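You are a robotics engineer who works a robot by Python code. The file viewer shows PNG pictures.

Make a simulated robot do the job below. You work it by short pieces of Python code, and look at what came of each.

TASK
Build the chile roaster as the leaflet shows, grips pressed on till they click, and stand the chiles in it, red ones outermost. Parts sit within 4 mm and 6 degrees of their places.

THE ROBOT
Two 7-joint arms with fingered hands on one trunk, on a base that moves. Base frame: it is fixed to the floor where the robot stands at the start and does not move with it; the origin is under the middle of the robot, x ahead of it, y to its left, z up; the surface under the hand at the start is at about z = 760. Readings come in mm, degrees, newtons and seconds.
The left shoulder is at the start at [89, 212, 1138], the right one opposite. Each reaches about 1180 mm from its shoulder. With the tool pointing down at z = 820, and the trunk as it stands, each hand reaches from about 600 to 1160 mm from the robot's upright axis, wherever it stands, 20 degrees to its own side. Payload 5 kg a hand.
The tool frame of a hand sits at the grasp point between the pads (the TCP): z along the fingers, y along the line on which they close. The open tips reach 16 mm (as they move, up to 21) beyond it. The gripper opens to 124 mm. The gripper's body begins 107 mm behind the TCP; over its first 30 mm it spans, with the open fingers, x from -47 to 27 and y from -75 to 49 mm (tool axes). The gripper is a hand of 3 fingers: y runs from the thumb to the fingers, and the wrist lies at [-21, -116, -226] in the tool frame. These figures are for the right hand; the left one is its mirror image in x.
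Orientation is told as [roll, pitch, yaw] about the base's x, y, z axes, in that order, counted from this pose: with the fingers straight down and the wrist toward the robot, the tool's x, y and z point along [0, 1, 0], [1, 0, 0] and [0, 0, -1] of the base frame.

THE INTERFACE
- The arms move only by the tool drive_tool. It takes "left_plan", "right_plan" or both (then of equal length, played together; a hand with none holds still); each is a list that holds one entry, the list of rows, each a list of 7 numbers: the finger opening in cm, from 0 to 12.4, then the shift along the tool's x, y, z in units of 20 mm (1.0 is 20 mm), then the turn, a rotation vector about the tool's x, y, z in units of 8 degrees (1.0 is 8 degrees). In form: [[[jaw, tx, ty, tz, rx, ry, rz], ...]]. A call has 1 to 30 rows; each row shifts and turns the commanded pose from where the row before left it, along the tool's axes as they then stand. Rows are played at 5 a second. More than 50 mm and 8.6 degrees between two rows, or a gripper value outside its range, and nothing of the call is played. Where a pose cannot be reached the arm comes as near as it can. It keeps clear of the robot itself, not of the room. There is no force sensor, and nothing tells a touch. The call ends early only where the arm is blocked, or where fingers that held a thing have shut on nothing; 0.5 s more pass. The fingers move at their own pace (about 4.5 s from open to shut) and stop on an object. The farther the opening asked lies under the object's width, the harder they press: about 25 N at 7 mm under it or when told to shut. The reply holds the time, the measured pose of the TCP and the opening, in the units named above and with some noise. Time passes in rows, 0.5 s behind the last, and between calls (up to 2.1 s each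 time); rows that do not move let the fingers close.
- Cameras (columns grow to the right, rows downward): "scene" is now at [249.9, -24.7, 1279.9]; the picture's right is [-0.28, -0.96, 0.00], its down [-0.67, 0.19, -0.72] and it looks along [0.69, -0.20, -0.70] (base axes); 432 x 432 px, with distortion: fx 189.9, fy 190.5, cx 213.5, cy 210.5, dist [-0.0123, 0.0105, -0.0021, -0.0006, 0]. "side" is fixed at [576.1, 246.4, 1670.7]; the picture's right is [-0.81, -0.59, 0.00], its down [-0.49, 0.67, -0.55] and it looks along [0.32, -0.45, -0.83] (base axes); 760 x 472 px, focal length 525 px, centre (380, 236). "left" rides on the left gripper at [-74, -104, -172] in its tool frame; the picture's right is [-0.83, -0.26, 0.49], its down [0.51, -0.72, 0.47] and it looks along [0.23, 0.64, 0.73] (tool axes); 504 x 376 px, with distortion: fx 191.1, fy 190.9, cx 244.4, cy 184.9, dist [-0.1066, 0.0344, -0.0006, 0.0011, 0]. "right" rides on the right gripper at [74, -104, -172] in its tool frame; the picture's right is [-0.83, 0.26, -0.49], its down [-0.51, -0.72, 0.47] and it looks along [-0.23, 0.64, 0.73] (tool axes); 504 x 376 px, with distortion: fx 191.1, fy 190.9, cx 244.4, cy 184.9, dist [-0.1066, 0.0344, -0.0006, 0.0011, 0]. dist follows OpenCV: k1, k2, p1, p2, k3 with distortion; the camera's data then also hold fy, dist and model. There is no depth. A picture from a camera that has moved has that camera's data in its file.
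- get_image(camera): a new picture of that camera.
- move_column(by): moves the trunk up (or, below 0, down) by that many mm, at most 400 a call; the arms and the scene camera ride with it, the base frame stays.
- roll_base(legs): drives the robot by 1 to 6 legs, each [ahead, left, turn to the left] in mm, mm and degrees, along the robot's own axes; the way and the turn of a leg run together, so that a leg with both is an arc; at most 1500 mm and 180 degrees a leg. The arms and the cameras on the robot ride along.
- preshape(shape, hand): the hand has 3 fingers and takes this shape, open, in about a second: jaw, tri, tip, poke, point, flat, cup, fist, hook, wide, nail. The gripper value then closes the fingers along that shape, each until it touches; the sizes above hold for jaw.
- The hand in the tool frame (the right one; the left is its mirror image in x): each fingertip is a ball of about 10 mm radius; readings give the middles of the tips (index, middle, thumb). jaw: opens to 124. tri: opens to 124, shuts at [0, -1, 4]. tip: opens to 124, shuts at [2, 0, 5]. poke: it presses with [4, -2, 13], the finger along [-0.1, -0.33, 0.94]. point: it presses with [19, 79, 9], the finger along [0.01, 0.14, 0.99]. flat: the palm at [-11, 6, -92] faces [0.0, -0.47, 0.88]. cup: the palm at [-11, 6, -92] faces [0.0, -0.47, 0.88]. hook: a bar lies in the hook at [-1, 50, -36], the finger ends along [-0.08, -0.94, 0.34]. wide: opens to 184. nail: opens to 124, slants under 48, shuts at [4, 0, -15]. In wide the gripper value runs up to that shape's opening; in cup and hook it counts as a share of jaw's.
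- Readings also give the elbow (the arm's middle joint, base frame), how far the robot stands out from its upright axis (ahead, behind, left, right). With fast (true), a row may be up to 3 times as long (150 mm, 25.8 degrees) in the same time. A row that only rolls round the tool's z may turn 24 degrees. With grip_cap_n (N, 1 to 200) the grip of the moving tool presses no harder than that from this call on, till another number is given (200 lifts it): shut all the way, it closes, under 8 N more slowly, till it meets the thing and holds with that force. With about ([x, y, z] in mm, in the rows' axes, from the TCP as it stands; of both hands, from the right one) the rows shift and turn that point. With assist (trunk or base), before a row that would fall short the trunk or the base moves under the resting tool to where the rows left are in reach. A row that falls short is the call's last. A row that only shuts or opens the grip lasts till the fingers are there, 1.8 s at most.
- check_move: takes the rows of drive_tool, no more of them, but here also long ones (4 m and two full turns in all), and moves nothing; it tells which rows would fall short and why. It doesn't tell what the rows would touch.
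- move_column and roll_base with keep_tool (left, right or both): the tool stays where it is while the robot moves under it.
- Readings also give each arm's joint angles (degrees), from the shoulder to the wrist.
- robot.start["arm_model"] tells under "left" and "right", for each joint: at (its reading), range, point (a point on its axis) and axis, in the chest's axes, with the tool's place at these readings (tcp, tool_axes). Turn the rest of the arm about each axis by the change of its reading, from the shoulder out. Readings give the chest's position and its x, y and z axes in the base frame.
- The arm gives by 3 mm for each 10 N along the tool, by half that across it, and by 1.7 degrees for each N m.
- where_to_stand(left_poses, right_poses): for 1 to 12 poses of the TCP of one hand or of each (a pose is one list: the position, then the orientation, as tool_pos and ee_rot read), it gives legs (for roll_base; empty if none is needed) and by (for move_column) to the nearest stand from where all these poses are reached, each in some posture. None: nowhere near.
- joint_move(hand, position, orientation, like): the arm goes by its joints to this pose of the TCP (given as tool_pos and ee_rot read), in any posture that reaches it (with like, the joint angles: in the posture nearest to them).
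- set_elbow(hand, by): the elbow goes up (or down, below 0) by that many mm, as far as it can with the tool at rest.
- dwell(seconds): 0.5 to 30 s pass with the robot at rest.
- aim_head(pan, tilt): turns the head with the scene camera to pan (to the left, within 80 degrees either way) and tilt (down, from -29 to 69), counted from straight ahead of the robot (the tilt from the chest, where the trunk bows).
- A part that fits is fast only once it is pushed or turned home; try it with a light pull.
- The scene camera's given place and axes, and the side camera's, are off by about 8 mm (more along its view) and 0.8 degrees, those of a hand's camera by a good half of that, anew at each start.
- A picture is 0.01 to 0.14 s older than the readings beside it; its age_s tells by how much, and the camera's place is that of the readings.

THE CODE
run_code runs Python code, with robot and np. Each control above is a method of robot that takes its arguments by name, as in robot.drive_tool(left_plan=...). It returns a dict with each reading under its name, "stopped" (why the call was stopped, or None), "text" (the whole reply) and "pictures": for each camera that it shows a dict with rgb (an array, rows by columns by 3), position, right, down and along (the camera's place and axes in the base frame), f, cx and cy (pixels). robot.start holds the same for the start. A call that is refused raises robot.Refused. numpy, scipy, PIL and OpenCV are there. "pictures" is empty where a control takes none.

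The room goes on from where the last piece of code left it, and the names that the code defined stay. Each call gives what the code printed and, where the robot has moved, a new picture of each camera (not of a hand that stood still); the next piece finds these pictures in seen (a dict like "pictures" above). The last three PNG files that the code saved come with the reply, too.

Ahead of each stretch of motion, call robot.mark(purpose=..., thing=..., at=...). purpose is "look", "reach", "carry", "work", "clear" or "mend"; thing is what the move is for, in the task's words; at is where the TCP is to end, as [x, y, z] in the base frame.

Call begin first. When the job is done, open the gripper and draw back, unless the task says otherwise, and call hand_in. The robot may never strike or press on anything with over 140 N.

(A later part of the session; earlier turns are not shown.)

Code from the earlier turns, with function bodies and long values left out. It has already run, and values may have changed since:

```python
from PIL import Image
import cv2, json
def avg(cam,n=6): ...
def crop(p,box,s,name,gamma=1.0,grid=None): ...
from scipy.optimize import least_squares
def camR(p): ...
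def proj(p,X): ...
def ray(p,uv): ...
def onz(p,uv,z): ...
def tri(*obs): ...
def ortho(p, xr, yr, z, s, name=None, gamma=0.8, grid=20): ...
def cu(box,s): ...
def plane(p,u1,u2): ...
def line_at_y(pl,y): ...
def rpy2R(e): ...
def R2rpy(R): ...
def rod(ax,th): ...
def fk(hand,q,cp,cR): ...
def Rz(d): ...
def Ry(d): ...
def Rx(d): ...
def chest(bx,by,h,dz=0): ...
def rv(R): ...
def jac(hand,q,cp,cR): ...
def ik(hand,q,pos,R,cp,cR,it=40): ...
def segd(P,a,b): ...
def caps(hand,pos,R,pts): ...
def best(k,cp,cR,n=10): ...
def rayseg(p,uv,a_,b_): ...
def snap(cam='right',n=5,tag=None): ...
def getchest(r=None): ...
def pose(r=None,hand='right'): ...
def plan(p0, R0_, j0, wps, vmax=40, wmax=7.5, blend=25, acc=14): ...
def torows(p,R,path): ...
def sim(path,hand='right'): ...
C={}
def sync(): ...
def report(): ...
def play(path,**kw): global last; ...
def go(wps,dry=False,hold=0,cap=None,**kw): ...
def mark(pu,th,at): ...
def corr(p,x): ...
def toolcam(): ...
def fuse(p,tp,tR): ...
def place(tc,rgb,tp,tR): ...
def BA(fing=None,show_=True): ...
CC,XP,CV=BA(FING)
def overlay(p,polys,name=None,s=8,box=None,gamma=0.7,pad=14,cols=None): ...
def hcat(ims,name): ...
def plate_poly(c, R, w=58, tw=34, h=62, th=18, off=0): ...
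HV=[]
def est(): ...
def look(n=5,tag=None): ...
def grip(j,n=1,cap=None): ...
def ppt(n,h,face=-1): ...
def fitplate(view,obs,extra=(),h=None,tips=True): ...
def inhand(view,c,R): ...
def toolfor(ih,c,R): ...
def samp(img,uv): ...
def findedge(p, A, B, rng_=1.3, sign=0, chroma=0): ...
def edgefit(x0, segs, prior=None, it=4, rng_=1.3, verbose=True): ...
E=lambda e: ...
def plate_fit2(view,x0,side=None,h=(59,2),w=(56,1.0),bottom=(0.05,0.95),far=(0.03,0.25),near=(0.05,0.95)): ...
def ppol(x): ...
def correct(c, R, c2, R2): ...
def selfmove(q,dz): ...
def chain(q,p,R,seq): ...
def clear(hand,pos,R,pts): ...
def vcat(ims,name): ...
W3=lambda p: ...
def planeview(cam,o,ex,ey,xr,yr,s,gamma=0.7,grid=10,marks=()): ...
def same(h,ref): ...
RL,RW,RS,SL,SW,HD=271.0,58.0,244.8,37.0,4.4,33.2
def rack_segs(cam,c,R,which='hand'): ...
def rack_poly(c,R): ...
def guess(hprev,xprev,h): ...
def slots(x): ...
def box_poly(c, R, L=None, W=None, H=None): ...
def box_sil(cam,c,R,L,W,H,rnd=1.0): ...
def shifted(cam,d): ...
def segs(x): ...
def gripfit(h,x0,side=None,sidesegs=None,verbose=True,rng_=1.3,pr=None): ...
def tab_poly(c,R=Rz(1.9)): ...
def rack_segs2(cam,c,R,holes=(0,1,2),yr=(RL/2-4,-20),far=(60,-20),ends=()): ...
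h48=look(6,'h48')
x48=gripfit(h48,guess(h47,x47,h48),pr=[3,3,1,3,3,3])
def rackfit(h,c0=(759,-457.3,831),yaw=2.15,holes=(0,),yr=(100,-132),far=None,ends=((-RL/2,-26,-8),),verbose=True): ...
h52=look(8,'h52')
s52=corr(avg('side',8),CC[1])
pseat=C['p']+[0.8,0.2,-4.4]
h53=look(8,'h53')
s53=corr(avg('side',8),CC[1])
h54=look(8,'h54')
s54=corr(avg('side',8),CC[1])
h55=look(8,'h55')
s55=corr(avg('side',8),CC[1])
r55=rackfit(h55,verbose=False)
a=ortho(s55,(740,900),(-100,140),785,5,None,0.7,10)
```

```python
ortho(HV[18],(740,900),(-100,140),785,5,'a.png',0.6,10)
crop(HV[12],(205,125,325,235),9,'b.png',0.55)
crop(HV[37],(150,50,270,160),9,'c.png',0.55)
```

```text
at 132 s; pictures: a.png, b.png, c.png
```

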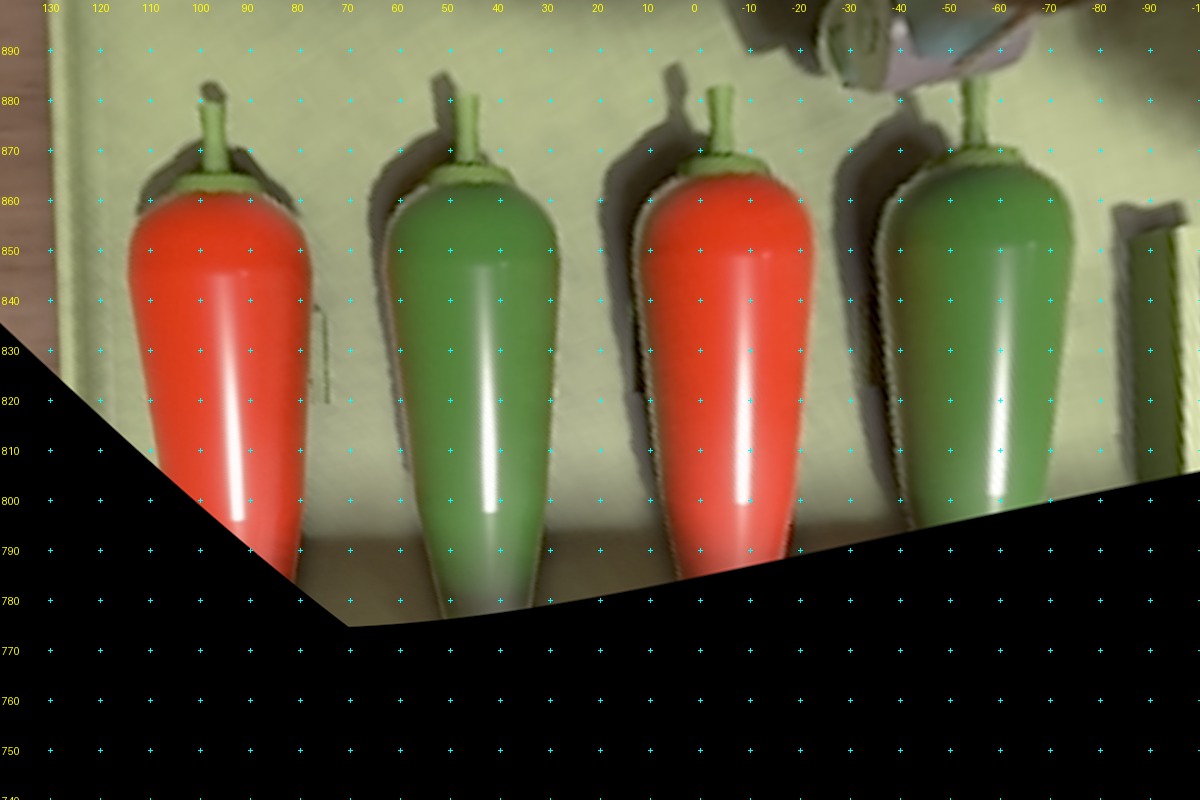

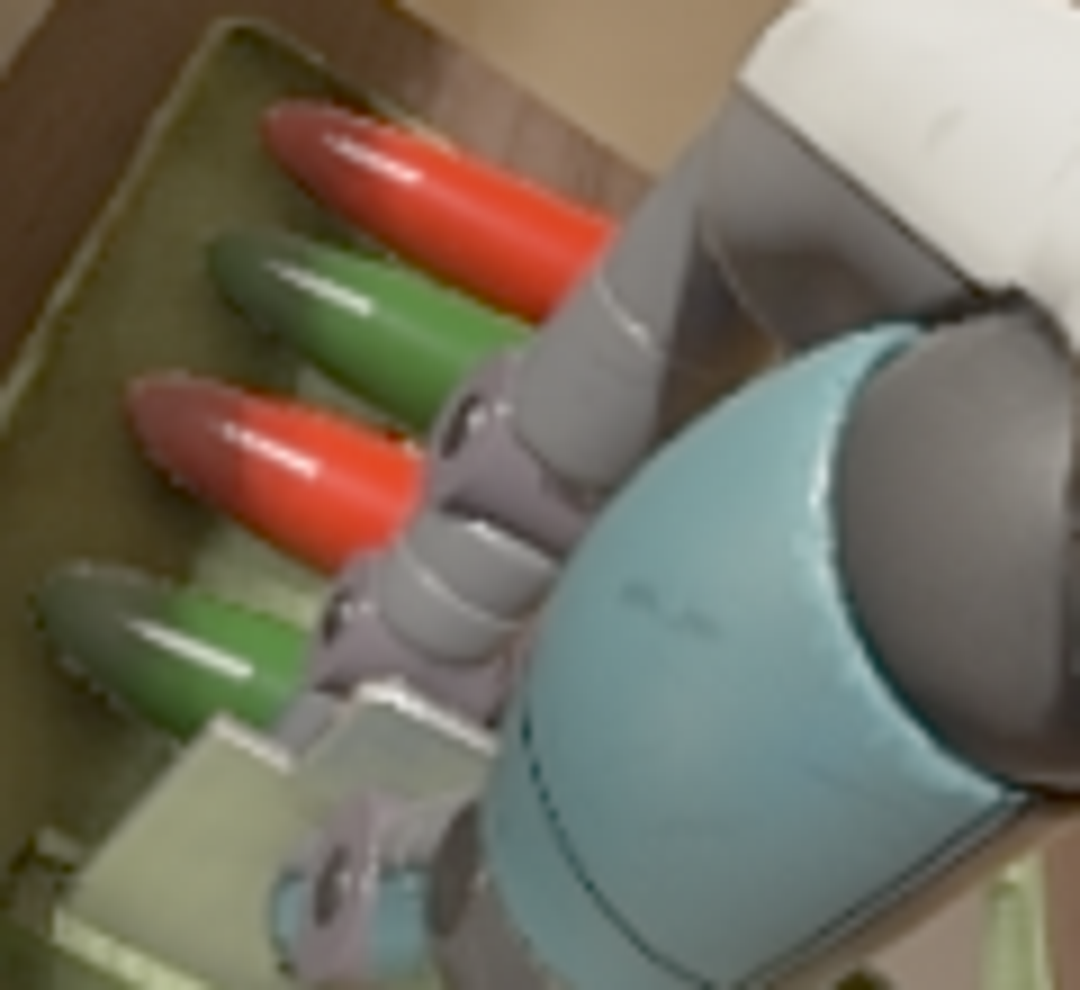

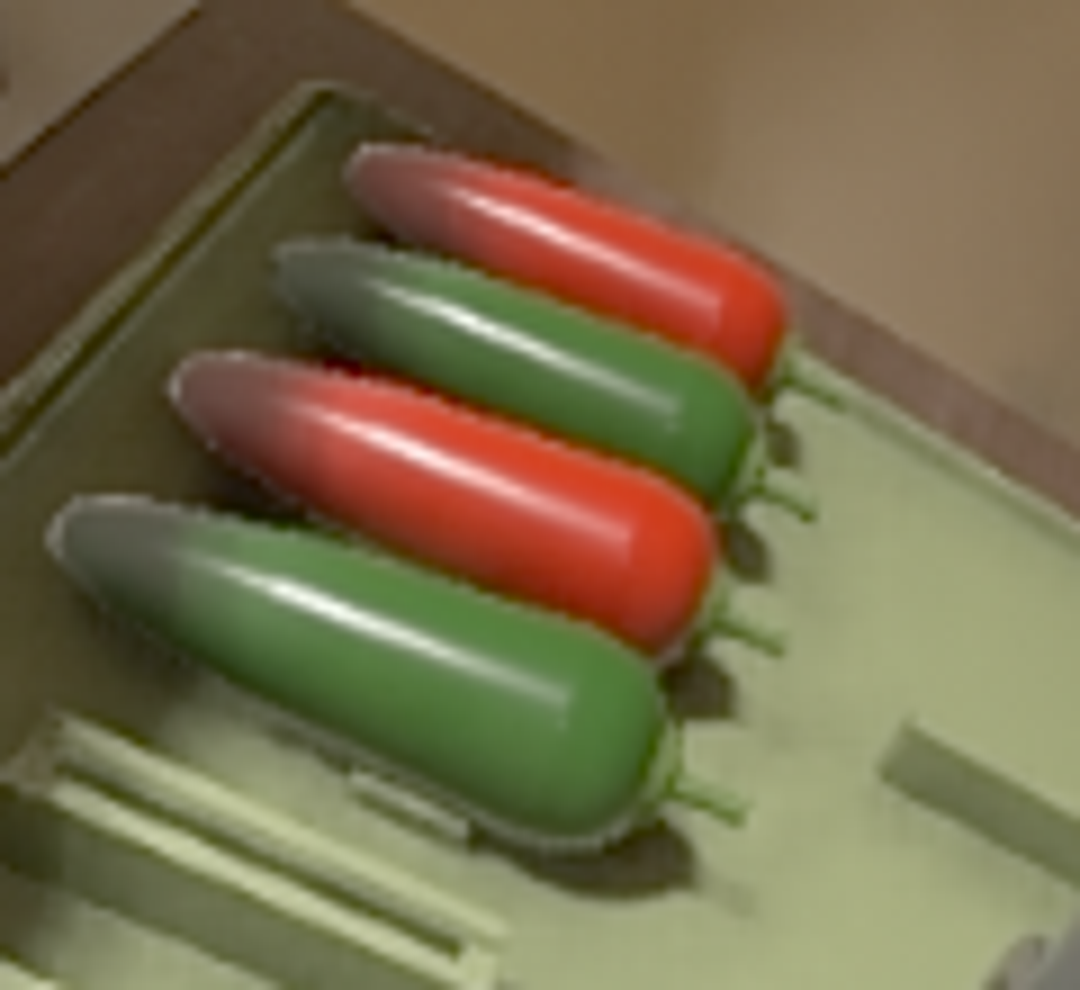

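```python
from scipy.interpolate import PchipInterpolator
# s: along the axis from the widest place (0), negative toward the tip
PS=np.array([-86,-84,-78,-68,-55,-40,-20,0,5,10,14.5]); PR=np.array([0.5,4,7.2,9.8,12,13.7,15.4,17,16.3,13.6,9.])
def csil(cam,c,u,ss,PR_=None):
    PR_=PR if PR_ is None else PR_
    f=PchipInterpolator(PS,PR_); out=[[],[]]
    for s_ in ss:
        r=float(f(s_)); dr=float(f(s_,1)); m=c+u*s_; v=cam['position']-m; va=v@u; vp=v-va*u; d=np.linalg.norm(vp); e1=vp/d; e2=np.cross(u,e1)
        cs=np.clip((r+dr*va)/d,-1,1); sn=np.sqrt(1-cs*cs)
        out[0].append(m+r*(cs*e1+sn*e2)); out[1].append(m+r*(cs*e1-sn*e2))
    return np.array(out)
def chile_poly(cam,c,u):
    S=csil(cam,c,u,np.r_[np.linspace(PS[0],-70,9),np.linspace(-62,0,9),np.linspace(2,PS[-1],7)])
    return [np.r_[S[0],S[1][::-1],S[0][:1]],np.array([c+u*PS[-1],c+u*33])]
def udir(yaw,pit): return Rz(yaw)@Ry(-pit)@[1,0,0]
cams=[s55,HV[17],HV[18],HV[24],HV[12],HV[35],HV[37]]
def cen(x,i): return x[:3]+Rz(x[3])@[0,-x[5]*i,0]
x0=np.array([846.5,94,785.5,1.8,0,50.3])
ims=[]
for cam in [s55,HV[17],HV[37]]:
    P=[]
    for i in range(4): P+=chile_poly(cam,cen(x0,i),udir(x0[3],x0[4]))
    ims.append(overlay(cam,P,None,s=5 if cam is HV[17] else 7,pad=6,gamma=0.6))
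hcat([ims[0],ims[2]],'a.png'); ims[1].save('b.png')
sc=avg('scene',8)
crop(sc,(28,215,205,335),8,'c.png',0.9)
```

```text
at 132 s; pictures: a.png, b.png, c.png
```

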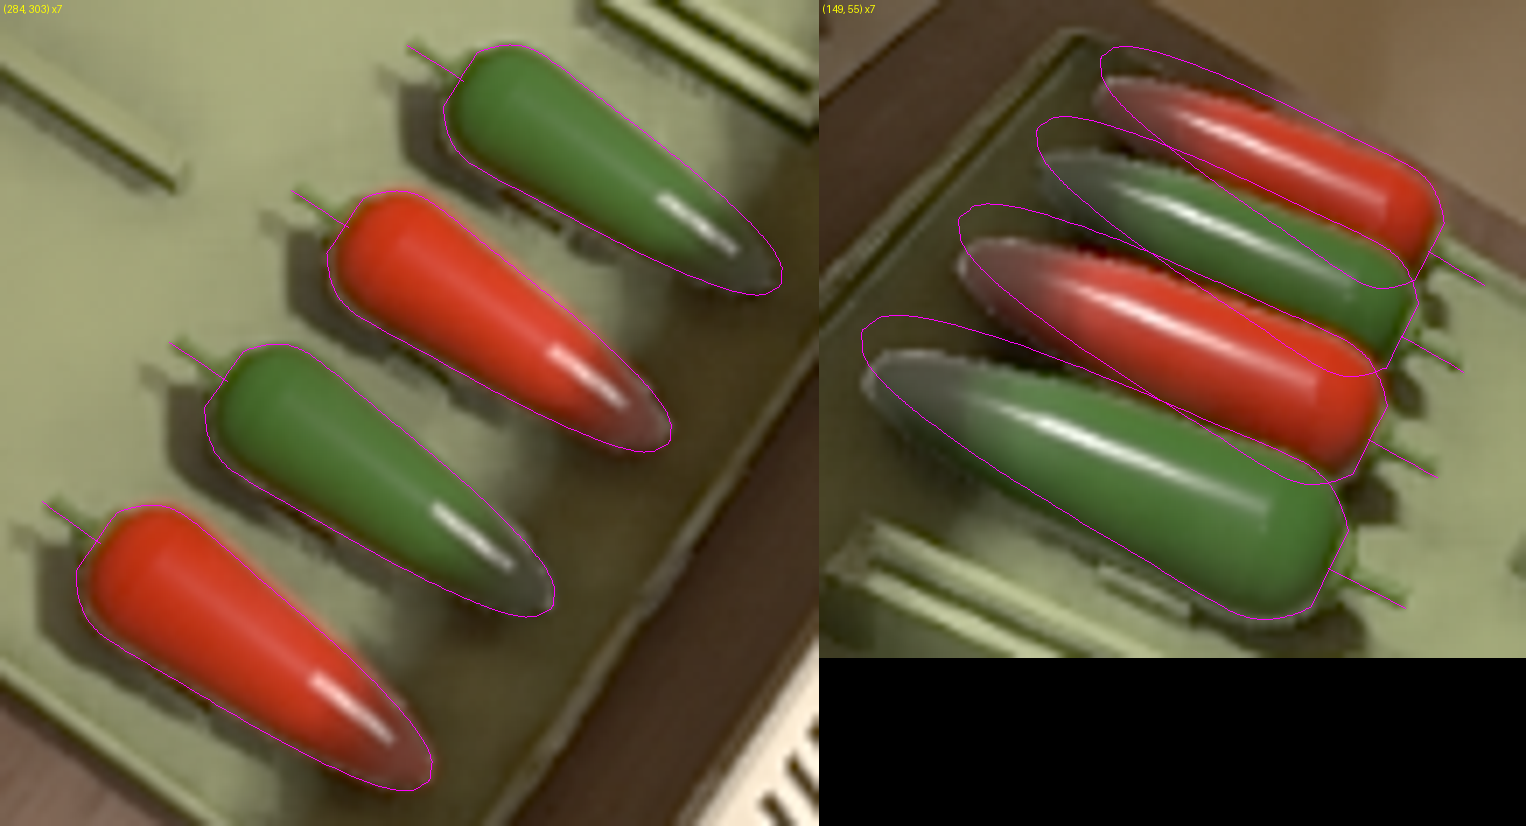

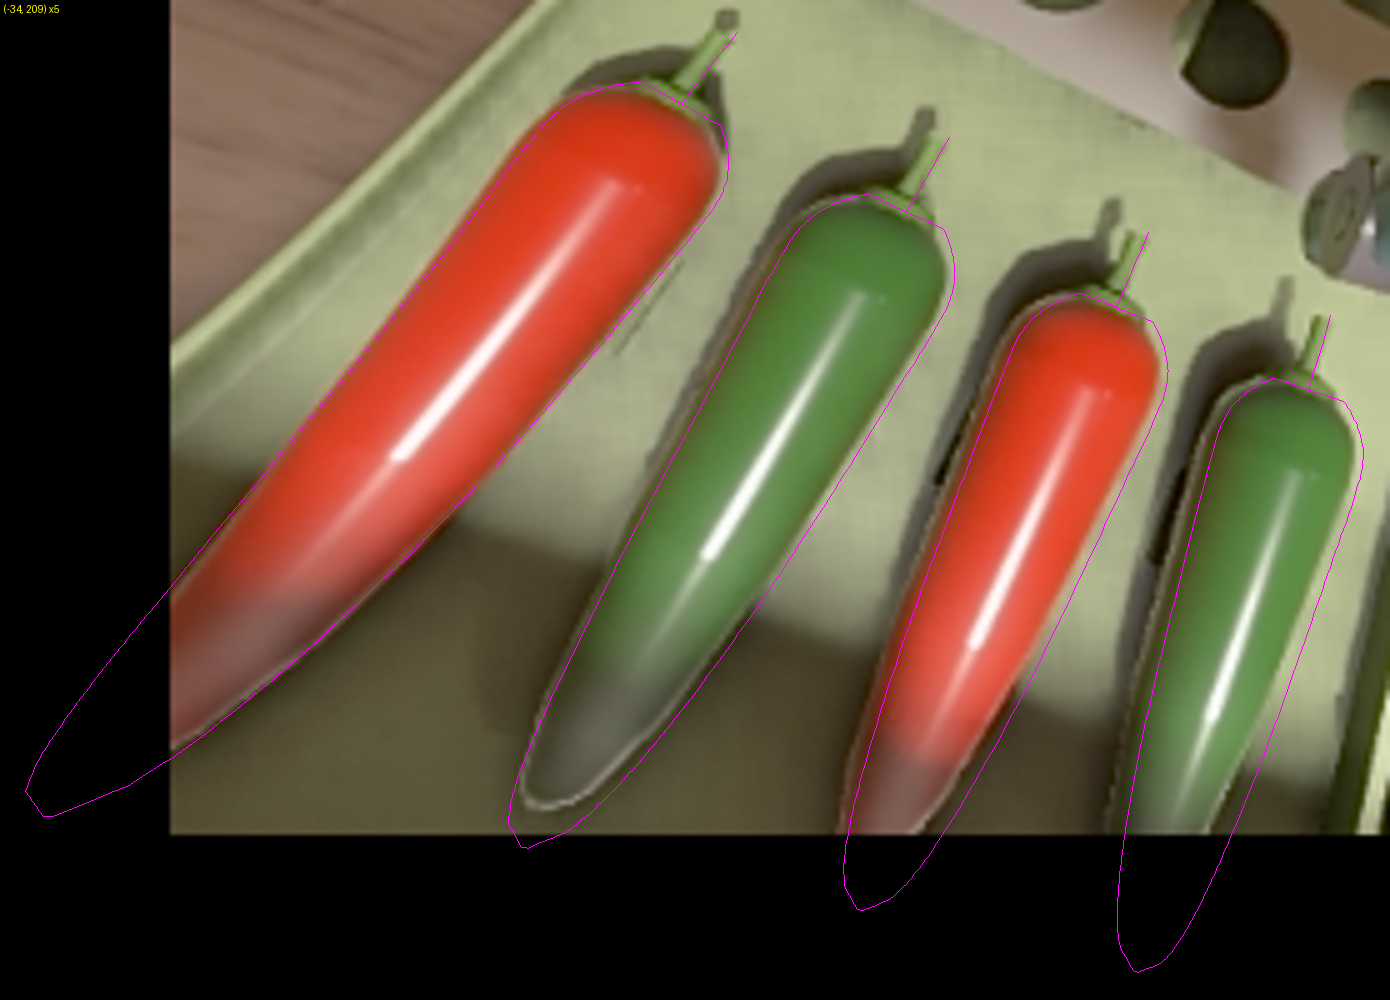

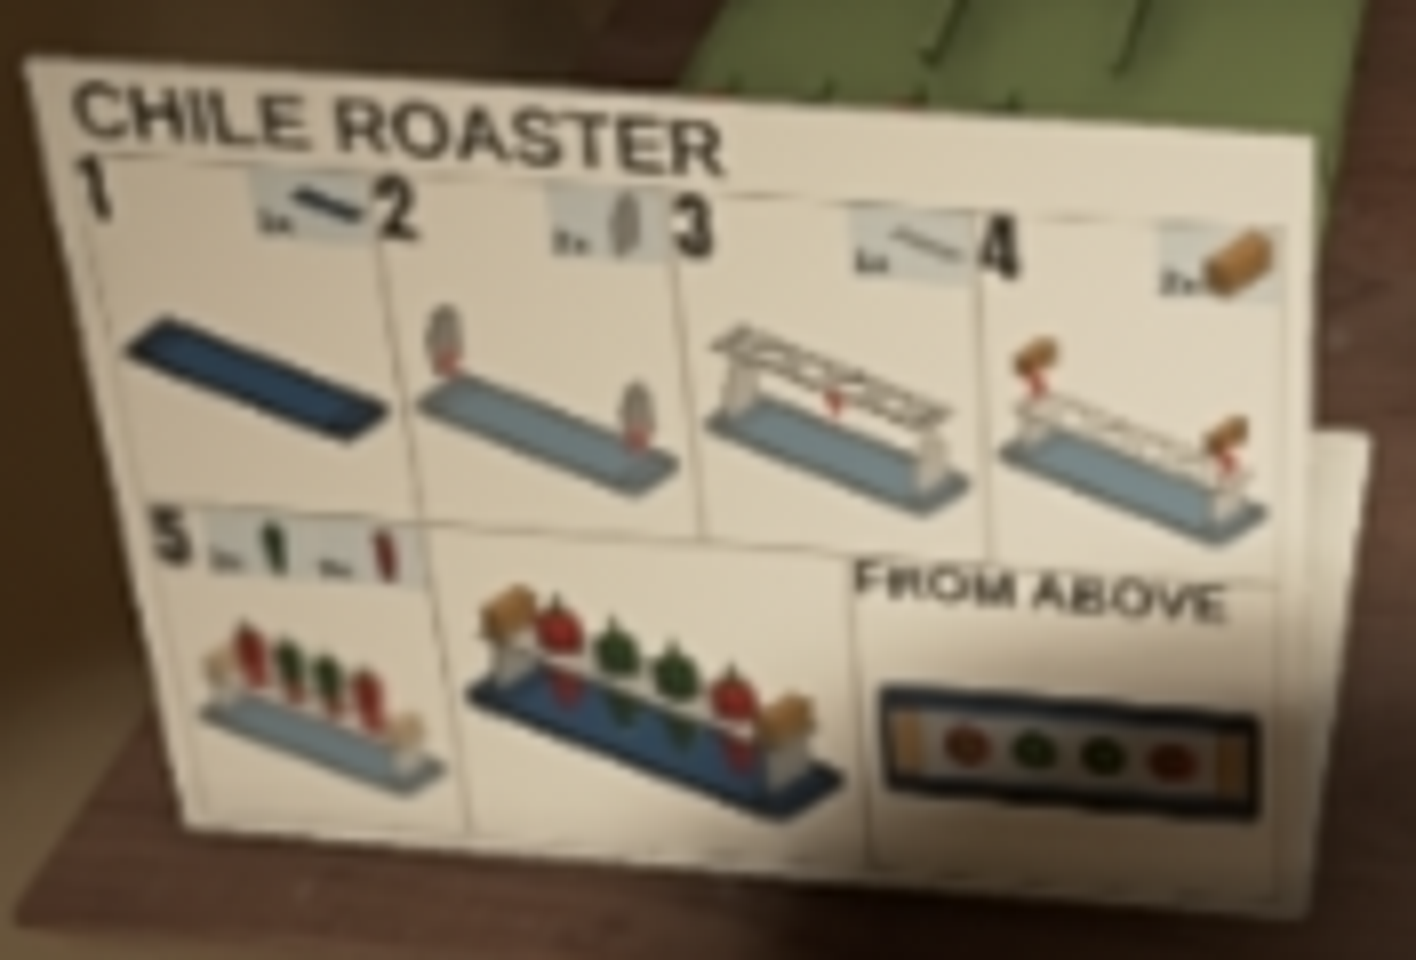

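```python
def shifted(cam,d):
    c=dict(cam); c['position']=cam['position']+d; return c
cams=[s55,HV[17],HV[18],HV[24],HV[35],HV[37],HV[36]]
SS=np.r_[-83,-80,-74,np.arange(-66,-3,8),0,4,8,11]
def inview(cam,X):
    v=X-cam['position']; return v@cam['along']/np.linalg.norm(v)>0.52
def segs(x):
    PR_=PR+np.r_[0,x[6:15],0]; out=[]; u=udir(x[3],x[4])
    for k,cam in enumerate(cams):
        c2=shifted(cam,x[15+3*k:18+3*k])
        for i in range(4):
            S=csil(c2,cen(x,i),u,SS,PR_)
            for sd in (0,1):
                for j in range(len(SS)-1):
                    if VIS.setdefault((k,i,sd,j),inview(cam,S[sd,j]) and (k<4 or i==3 or S[sd,j,2]>S[1-sd,j,2])):
                        out.append((c2,S[sd,j],S[sd,j+1],1,0.4 if k==0 or k>3 else 0.6,0,0.6))
    return out
VIS={}
xx=np.r_[846.5,95,785.3,1.8,5,50.3,np.zeros(9),np.zeros(3*len(cams))]
import time; t0=time.time()
def edgefit2(x0,segs,prior,rs=(2.5,1.5,1.0)):
    x=np.array(x0,float)
    for r_ in rs:
        obs=[]
        for i,(cam,A,B,n,sg,sign,ch) in enumerate(segs(x)):
            e=findedge(cam,A,B,r_,sign,ch)
            if e: obs.append((i,e[0],e[1]))
        def res(x):
            S_=segs(x); return np.r_[[(proj(S_[i][0],(S_[i][1]+S_[i][2])/2)-uv)@n/S_[i][4] for i,uv,n in obs],prior(x)]
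        so=least_squares(res,x,loss='soft_l1',f_scale=1.0,max_nfev=6,diff_step=None); x=so.x
    return x,so
xch,so=edgefit2(xx,segs,lambda x:np.r_[x[6:15]/2,x[15:]/0.25])
print(time.time()-t0,xch[:6],PR+np.r_[0,xch[6:15],0],xch[15:].reshape(-1,3),np.median(abs(so.fun)),len(so.fun))
```

```text
18.282511711120605 [845.98  95.47 783.56   2.24   4.82  50.15] [ 0.5   3.26  7.12 10.06 12.24 14.14 15.99 17.59 17.08 14.28  9.  ] [[-0.05  2.53 -0.04]
 [ 0.53 -0.22 -0.09]
 [-0.12 -0.28 -0.71]
 [ 0.87 -0.04 -0.11]
 [-0.08  0.08  0.37]
 [-0.09 -0.02  0.01]
 [-0.19  0.1   0.91]] 0.3465962489979103 569
at 132 s; pictures: none, as the robot has not moved
```

```python
PR=PR+np.r_[0,xch[6:15],0]
ims=[]
for k in (0,1,5):
    cam=shifted(cams[k],xch[15+3*k:18+3*k]); P=[]
    for i in range(4): P+=chile_poly(cam,cen(xch,i),udir(xch[3],xch[4]))
    ims.append(overlay(cam,P,None,s=5 if k==1 else 7,pad=6,gamma=0.6))
hcat([ims[0],ims[2]],'a.png'); ims[1].save('b.png')
for i in range(4): print(cen(xch,i))
crop(HV[17],(150,60,400,300),5,'c.png',0.7)
```

```text
[845.98  95.47 783.56]
[847.94  45.36 783.56]
[849.89  -4.75 783.56]
[851.85 -54.85 783.56]
at 132 s; pictures: a.png, b.png, c.png
```

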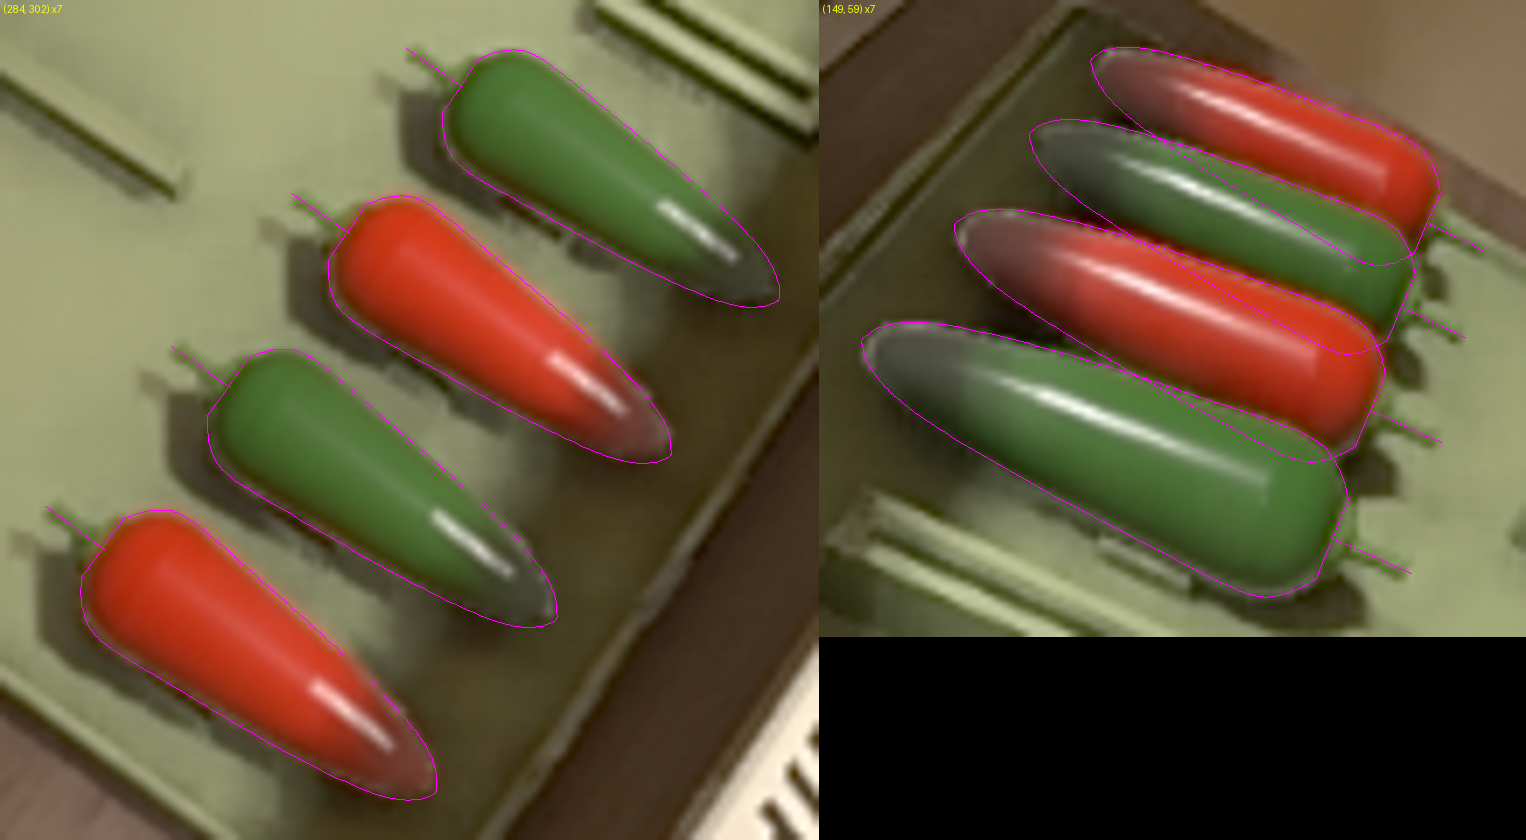

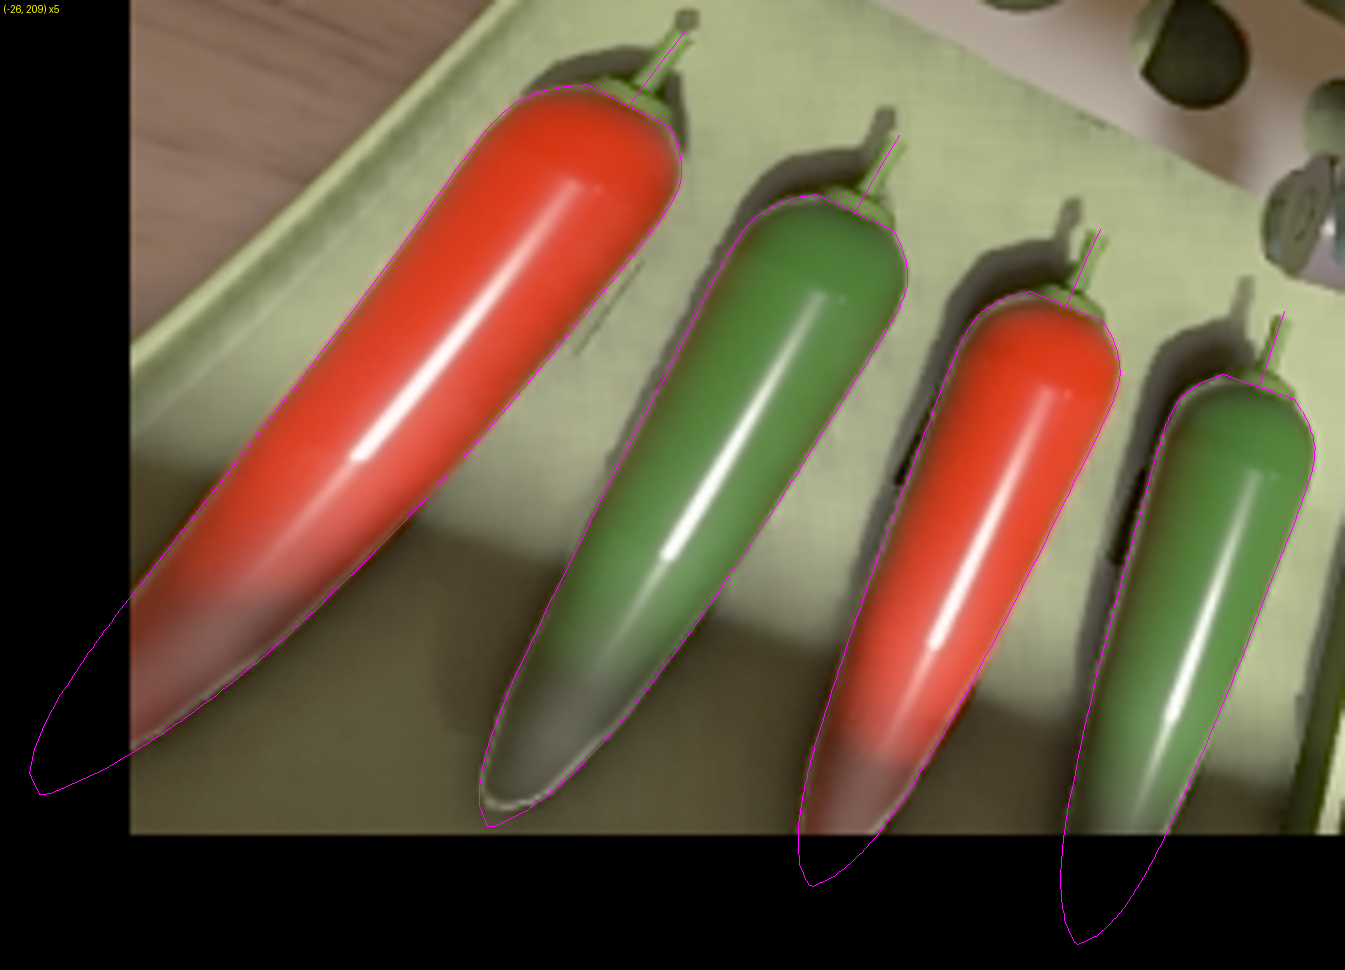

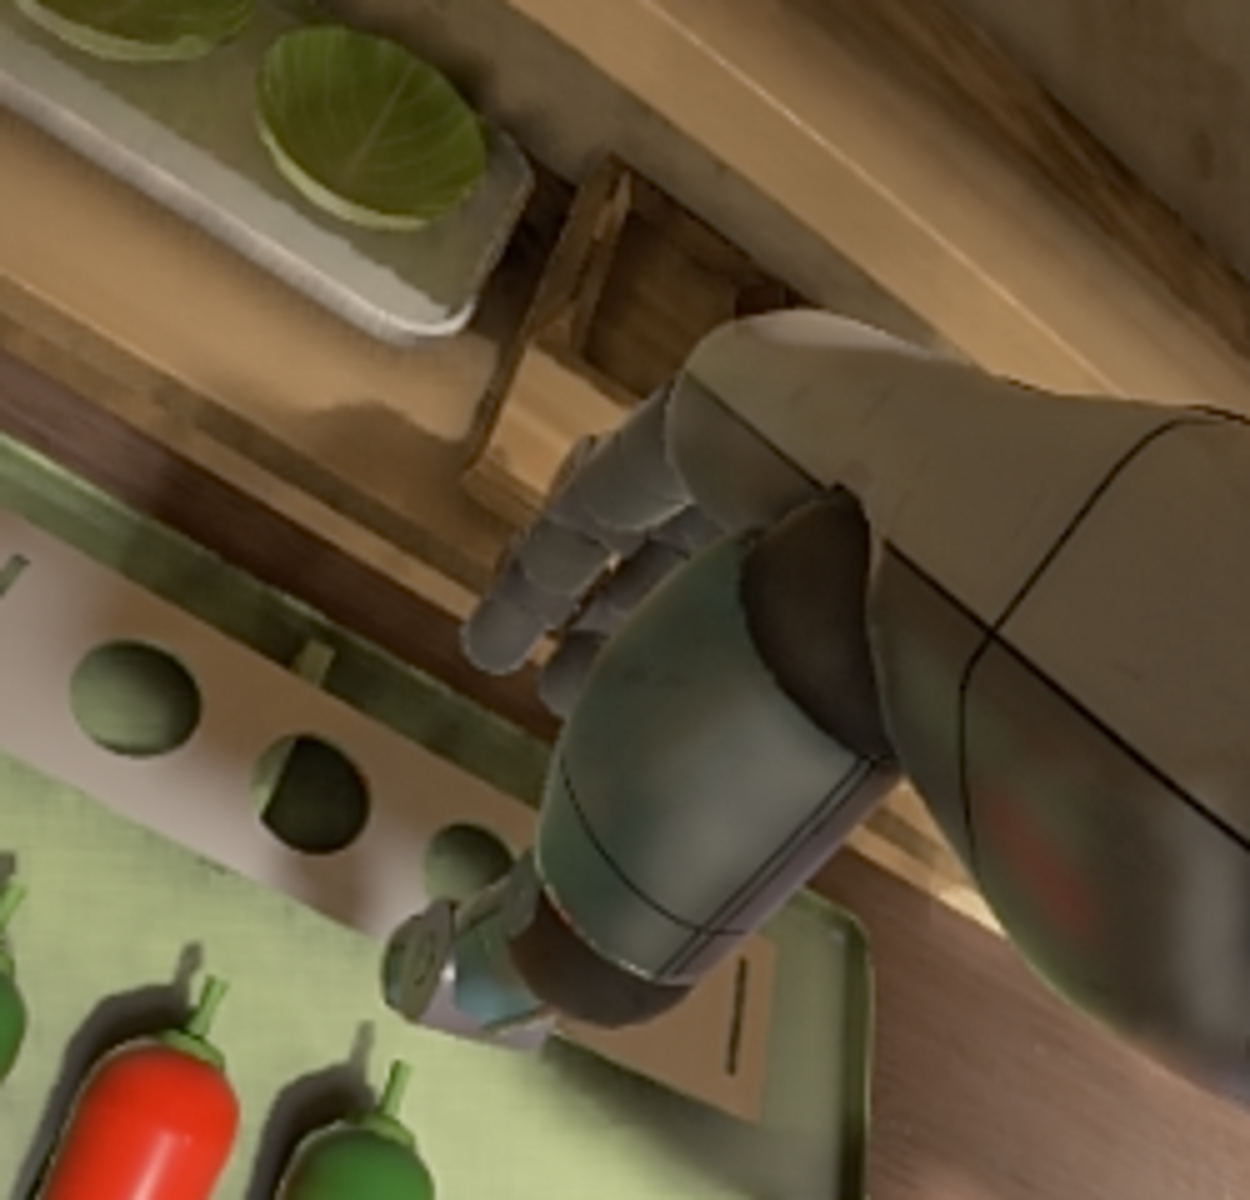

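```python
from PIL import ImageDraw
def toolplane(cam,tp,tR,x,s=5,yr=(-100,90),zr=(-140,30),gamma=0.7):
    ys=yr[0]+(np.arange(int((yr[1]-yr[0])*s))+.5)/s; zs=zr[0]+(np.arange(int((zr[1]-zr[0])*s))+.5)/s
    Z,Y=np.meshgrid(zs,ys,indexing='ij'); X=np.stack([np.full_like(Y,x),Y,Z],-1)@tR.T+tp; uv=proj(cam,X)-0.5
    a=cv2.remap(np.asarray(cam['rgb'],np.float32),uv[...,0].astype(np.float32),uv[...,1].astype(np.float32),cv2.INTER_CUBIC)
    im=Image.fromarray(np.clip(255*(np.clip(a,0,255)/255)**gamma,0,255).astype(np.uint8)); d=ImageDraw.Draw(im)
    for y in range(yr[0],yr[1],10):
        d.text(((y-yr[0])*s-8,2),str(y),fill=(255,255,0))
        for z in range(zr[0],zr[1],10):
            u,v=(y-yr[0])*s,(z-zr[0])*s; d.line([(u-2,v),(u+2,v)],fill=(0,255,255)); d.line([(u,v-2),(u,v+2)],fill=(0,255,255)); d.text((2,v-5),str(z),fill=(255,255,0))
    return im
toolplane(h55,h55['tp'],h55['tR'],8).save('a.png')
sc55=corr(sc,CC[0])
toolplane(sc55,h55['tp'],h55['tR'],8,gamma=0.55).save('b.png')
crop(s55,(490,10,650,170),7,'c.png',0.6)
```

```text
at 132 s; pictures: a.png, b.png, c.png
```

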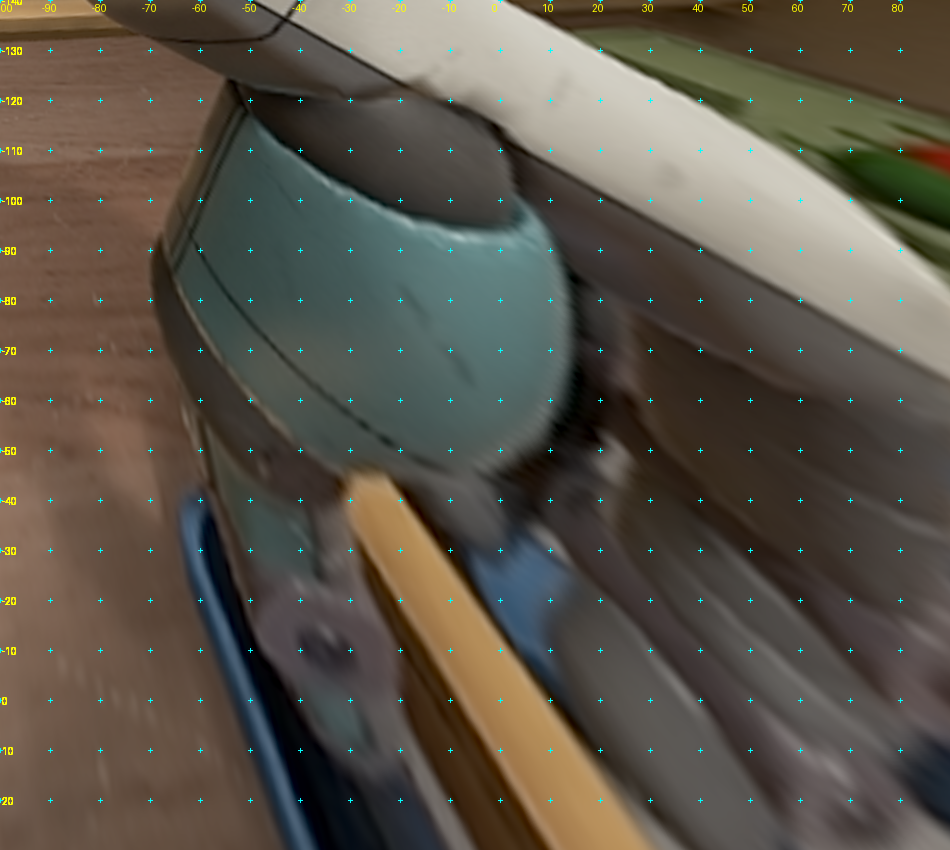

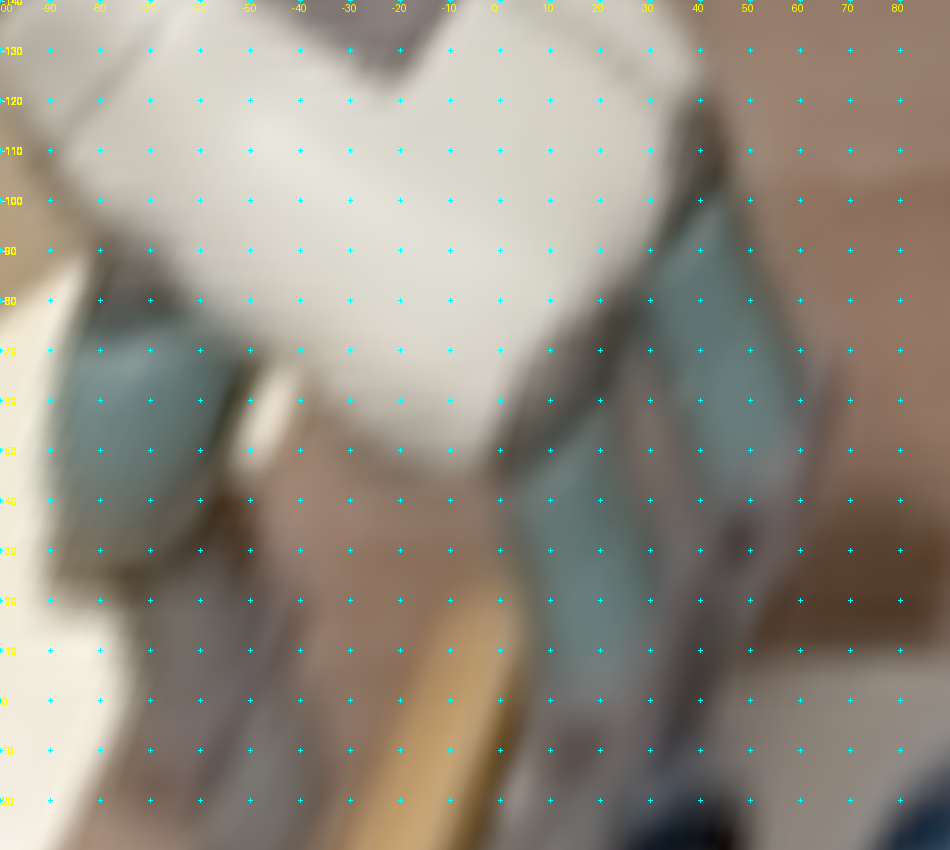

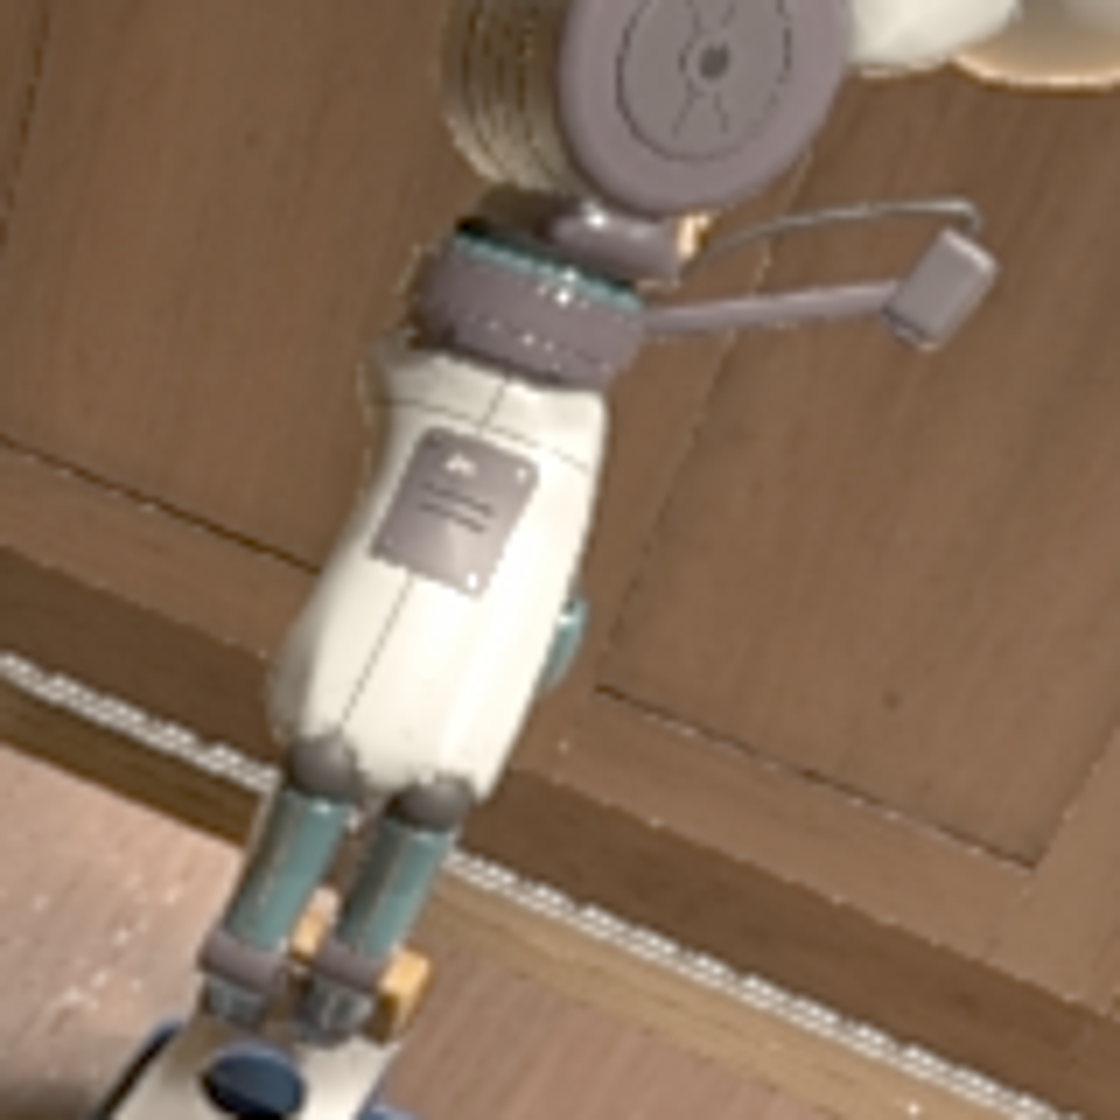

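```python
names=[k for k,v in globals().items() if isinstance(v,dict) and 'rgb' in v and np.shape(v['rgb'])[:2]==(472,760)]
print(names)
print([(i,np.round(np.array(h['tips'])[:,1]).tolist()) for i,h in enumerate(HV)])
ims=[]
for k in names:
    im=Image.fromarray(np.clip(globals()[k]['rgb'],0,255).astype(np.uint8)).crop((200,50,620,440)).resize((252,234)); ImageDraw.Draw(im).text((2,2),k,fill=(255,255,0)); ims.append(im)
W=7; sheet=Image.new('RGB',(252*W,234*((len(ims)+W-1)//W)))
for i,im in enumerate(ims): sheet.paste(im,(252*(i%W),234*(i//W)))
sheet.save('a.png')
crop(h55,(200,100,380,280),6,'b.png',0.7,10)
```

```text
['S', 'sd_', 'sd16', 'sd17', 's3c', 's1c', 'sd27', 'sd28', 'sd35', 'sd43', 'sd44', 'sd45', 's49', 's50', 's51', 's52', 's53', 's54', 's55']
[(0, [20.0, 19.0, -20.0]), (1, [7.0, 6.0, -12.0]), (2, [4.0, 8.0, -12.0]), (3, [6.0, 5.0, -11.0]), (4, [6.0, 5.0, -12.0]), (5, [6.0, 6.0, -11.0]), (6, [6.0, 7.0, -12.0]), (7, [6.0, 7.0, -12.0]), (8, [6.0, 8.0, -12.0]), (9, [6.0, 6.0, -12.0]), (10, [21.0, 21.0, -22.0]), (11, [21.0, 21.0, -22.0]), (12, [6.0, 8.0, -12.0]), (13, [6.0, 8.0, -12.0]), (14, [6.0, 8.0, -12.0]), (15, [6.0, 8.0, -12.0]), (16, [23.0, 25.0, -27.0]), (17, [43.0, 42.0, -45.0]), (18, [43.0, 42.0, -45.0]), (19, [35.0, 36.0, -38.0]), (20, [24.0, 27.0, -26.0]), (21, [43.0, 44.0, -45.0]), (22, [20.0, 24.0, -18.0]), (23, [46.0, 45.0, -46.0]), (24, [36.0, 36.0, -38.0]), (25, [34.0, 36.0, -38.0]), (26, [34.0, 36.0, -38.0]), (27, [34.0, 36.0, -38.0]), (28, [35.0, 36.0, -38.0]), (29, [35.0, 36.0, -38.0]), (30, [35.0, 36.0, -38.0]), (31, [35.0, 36.0, -38.0]), (32, [35.0, 36.0, -39.0]), (33, [35.0, 36.0, -39.0]), (34, [44.0, 44.0, -47.0]), (35, [24.0, 25.0, -26.0]), (36, [24.0, 25.0, -26.0]), (37, [24.0, 24.0, -25.0]), (38, [17.0, 16.0, -18.0]), (39, [17.0,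 16.0, -18.0]), (40, [16.0, 16.0, -18.0]), (41, [16.0, 16.0, -18.0]), (42, [16.0, 16.0, -17.0]), (43, [16.0, 16.0, -17.0]), (44, [16.0, 16.0, -17.0]), (45, [23.0, 22.0, -25.0]), (46, [23.0, 22.0, -25.0]), (47, [17.0, 16.0, -17.0]), (48, [16.0, 16.0, -17.0]), (49, [16.0, 16.0, -17.0]), (50, [16.0, 16.0, -17.0]), (51, [16.0, 16.0, -17.0]), (52, [16.0, 16.0, -17.0]), (53, [16.0, 15.0, -18.0]), (54, [16.0, 15.0, -17.0]), (55, [28.0, 27.0, -27.0])]
at 132 s; pictures: a.png, b.png
```

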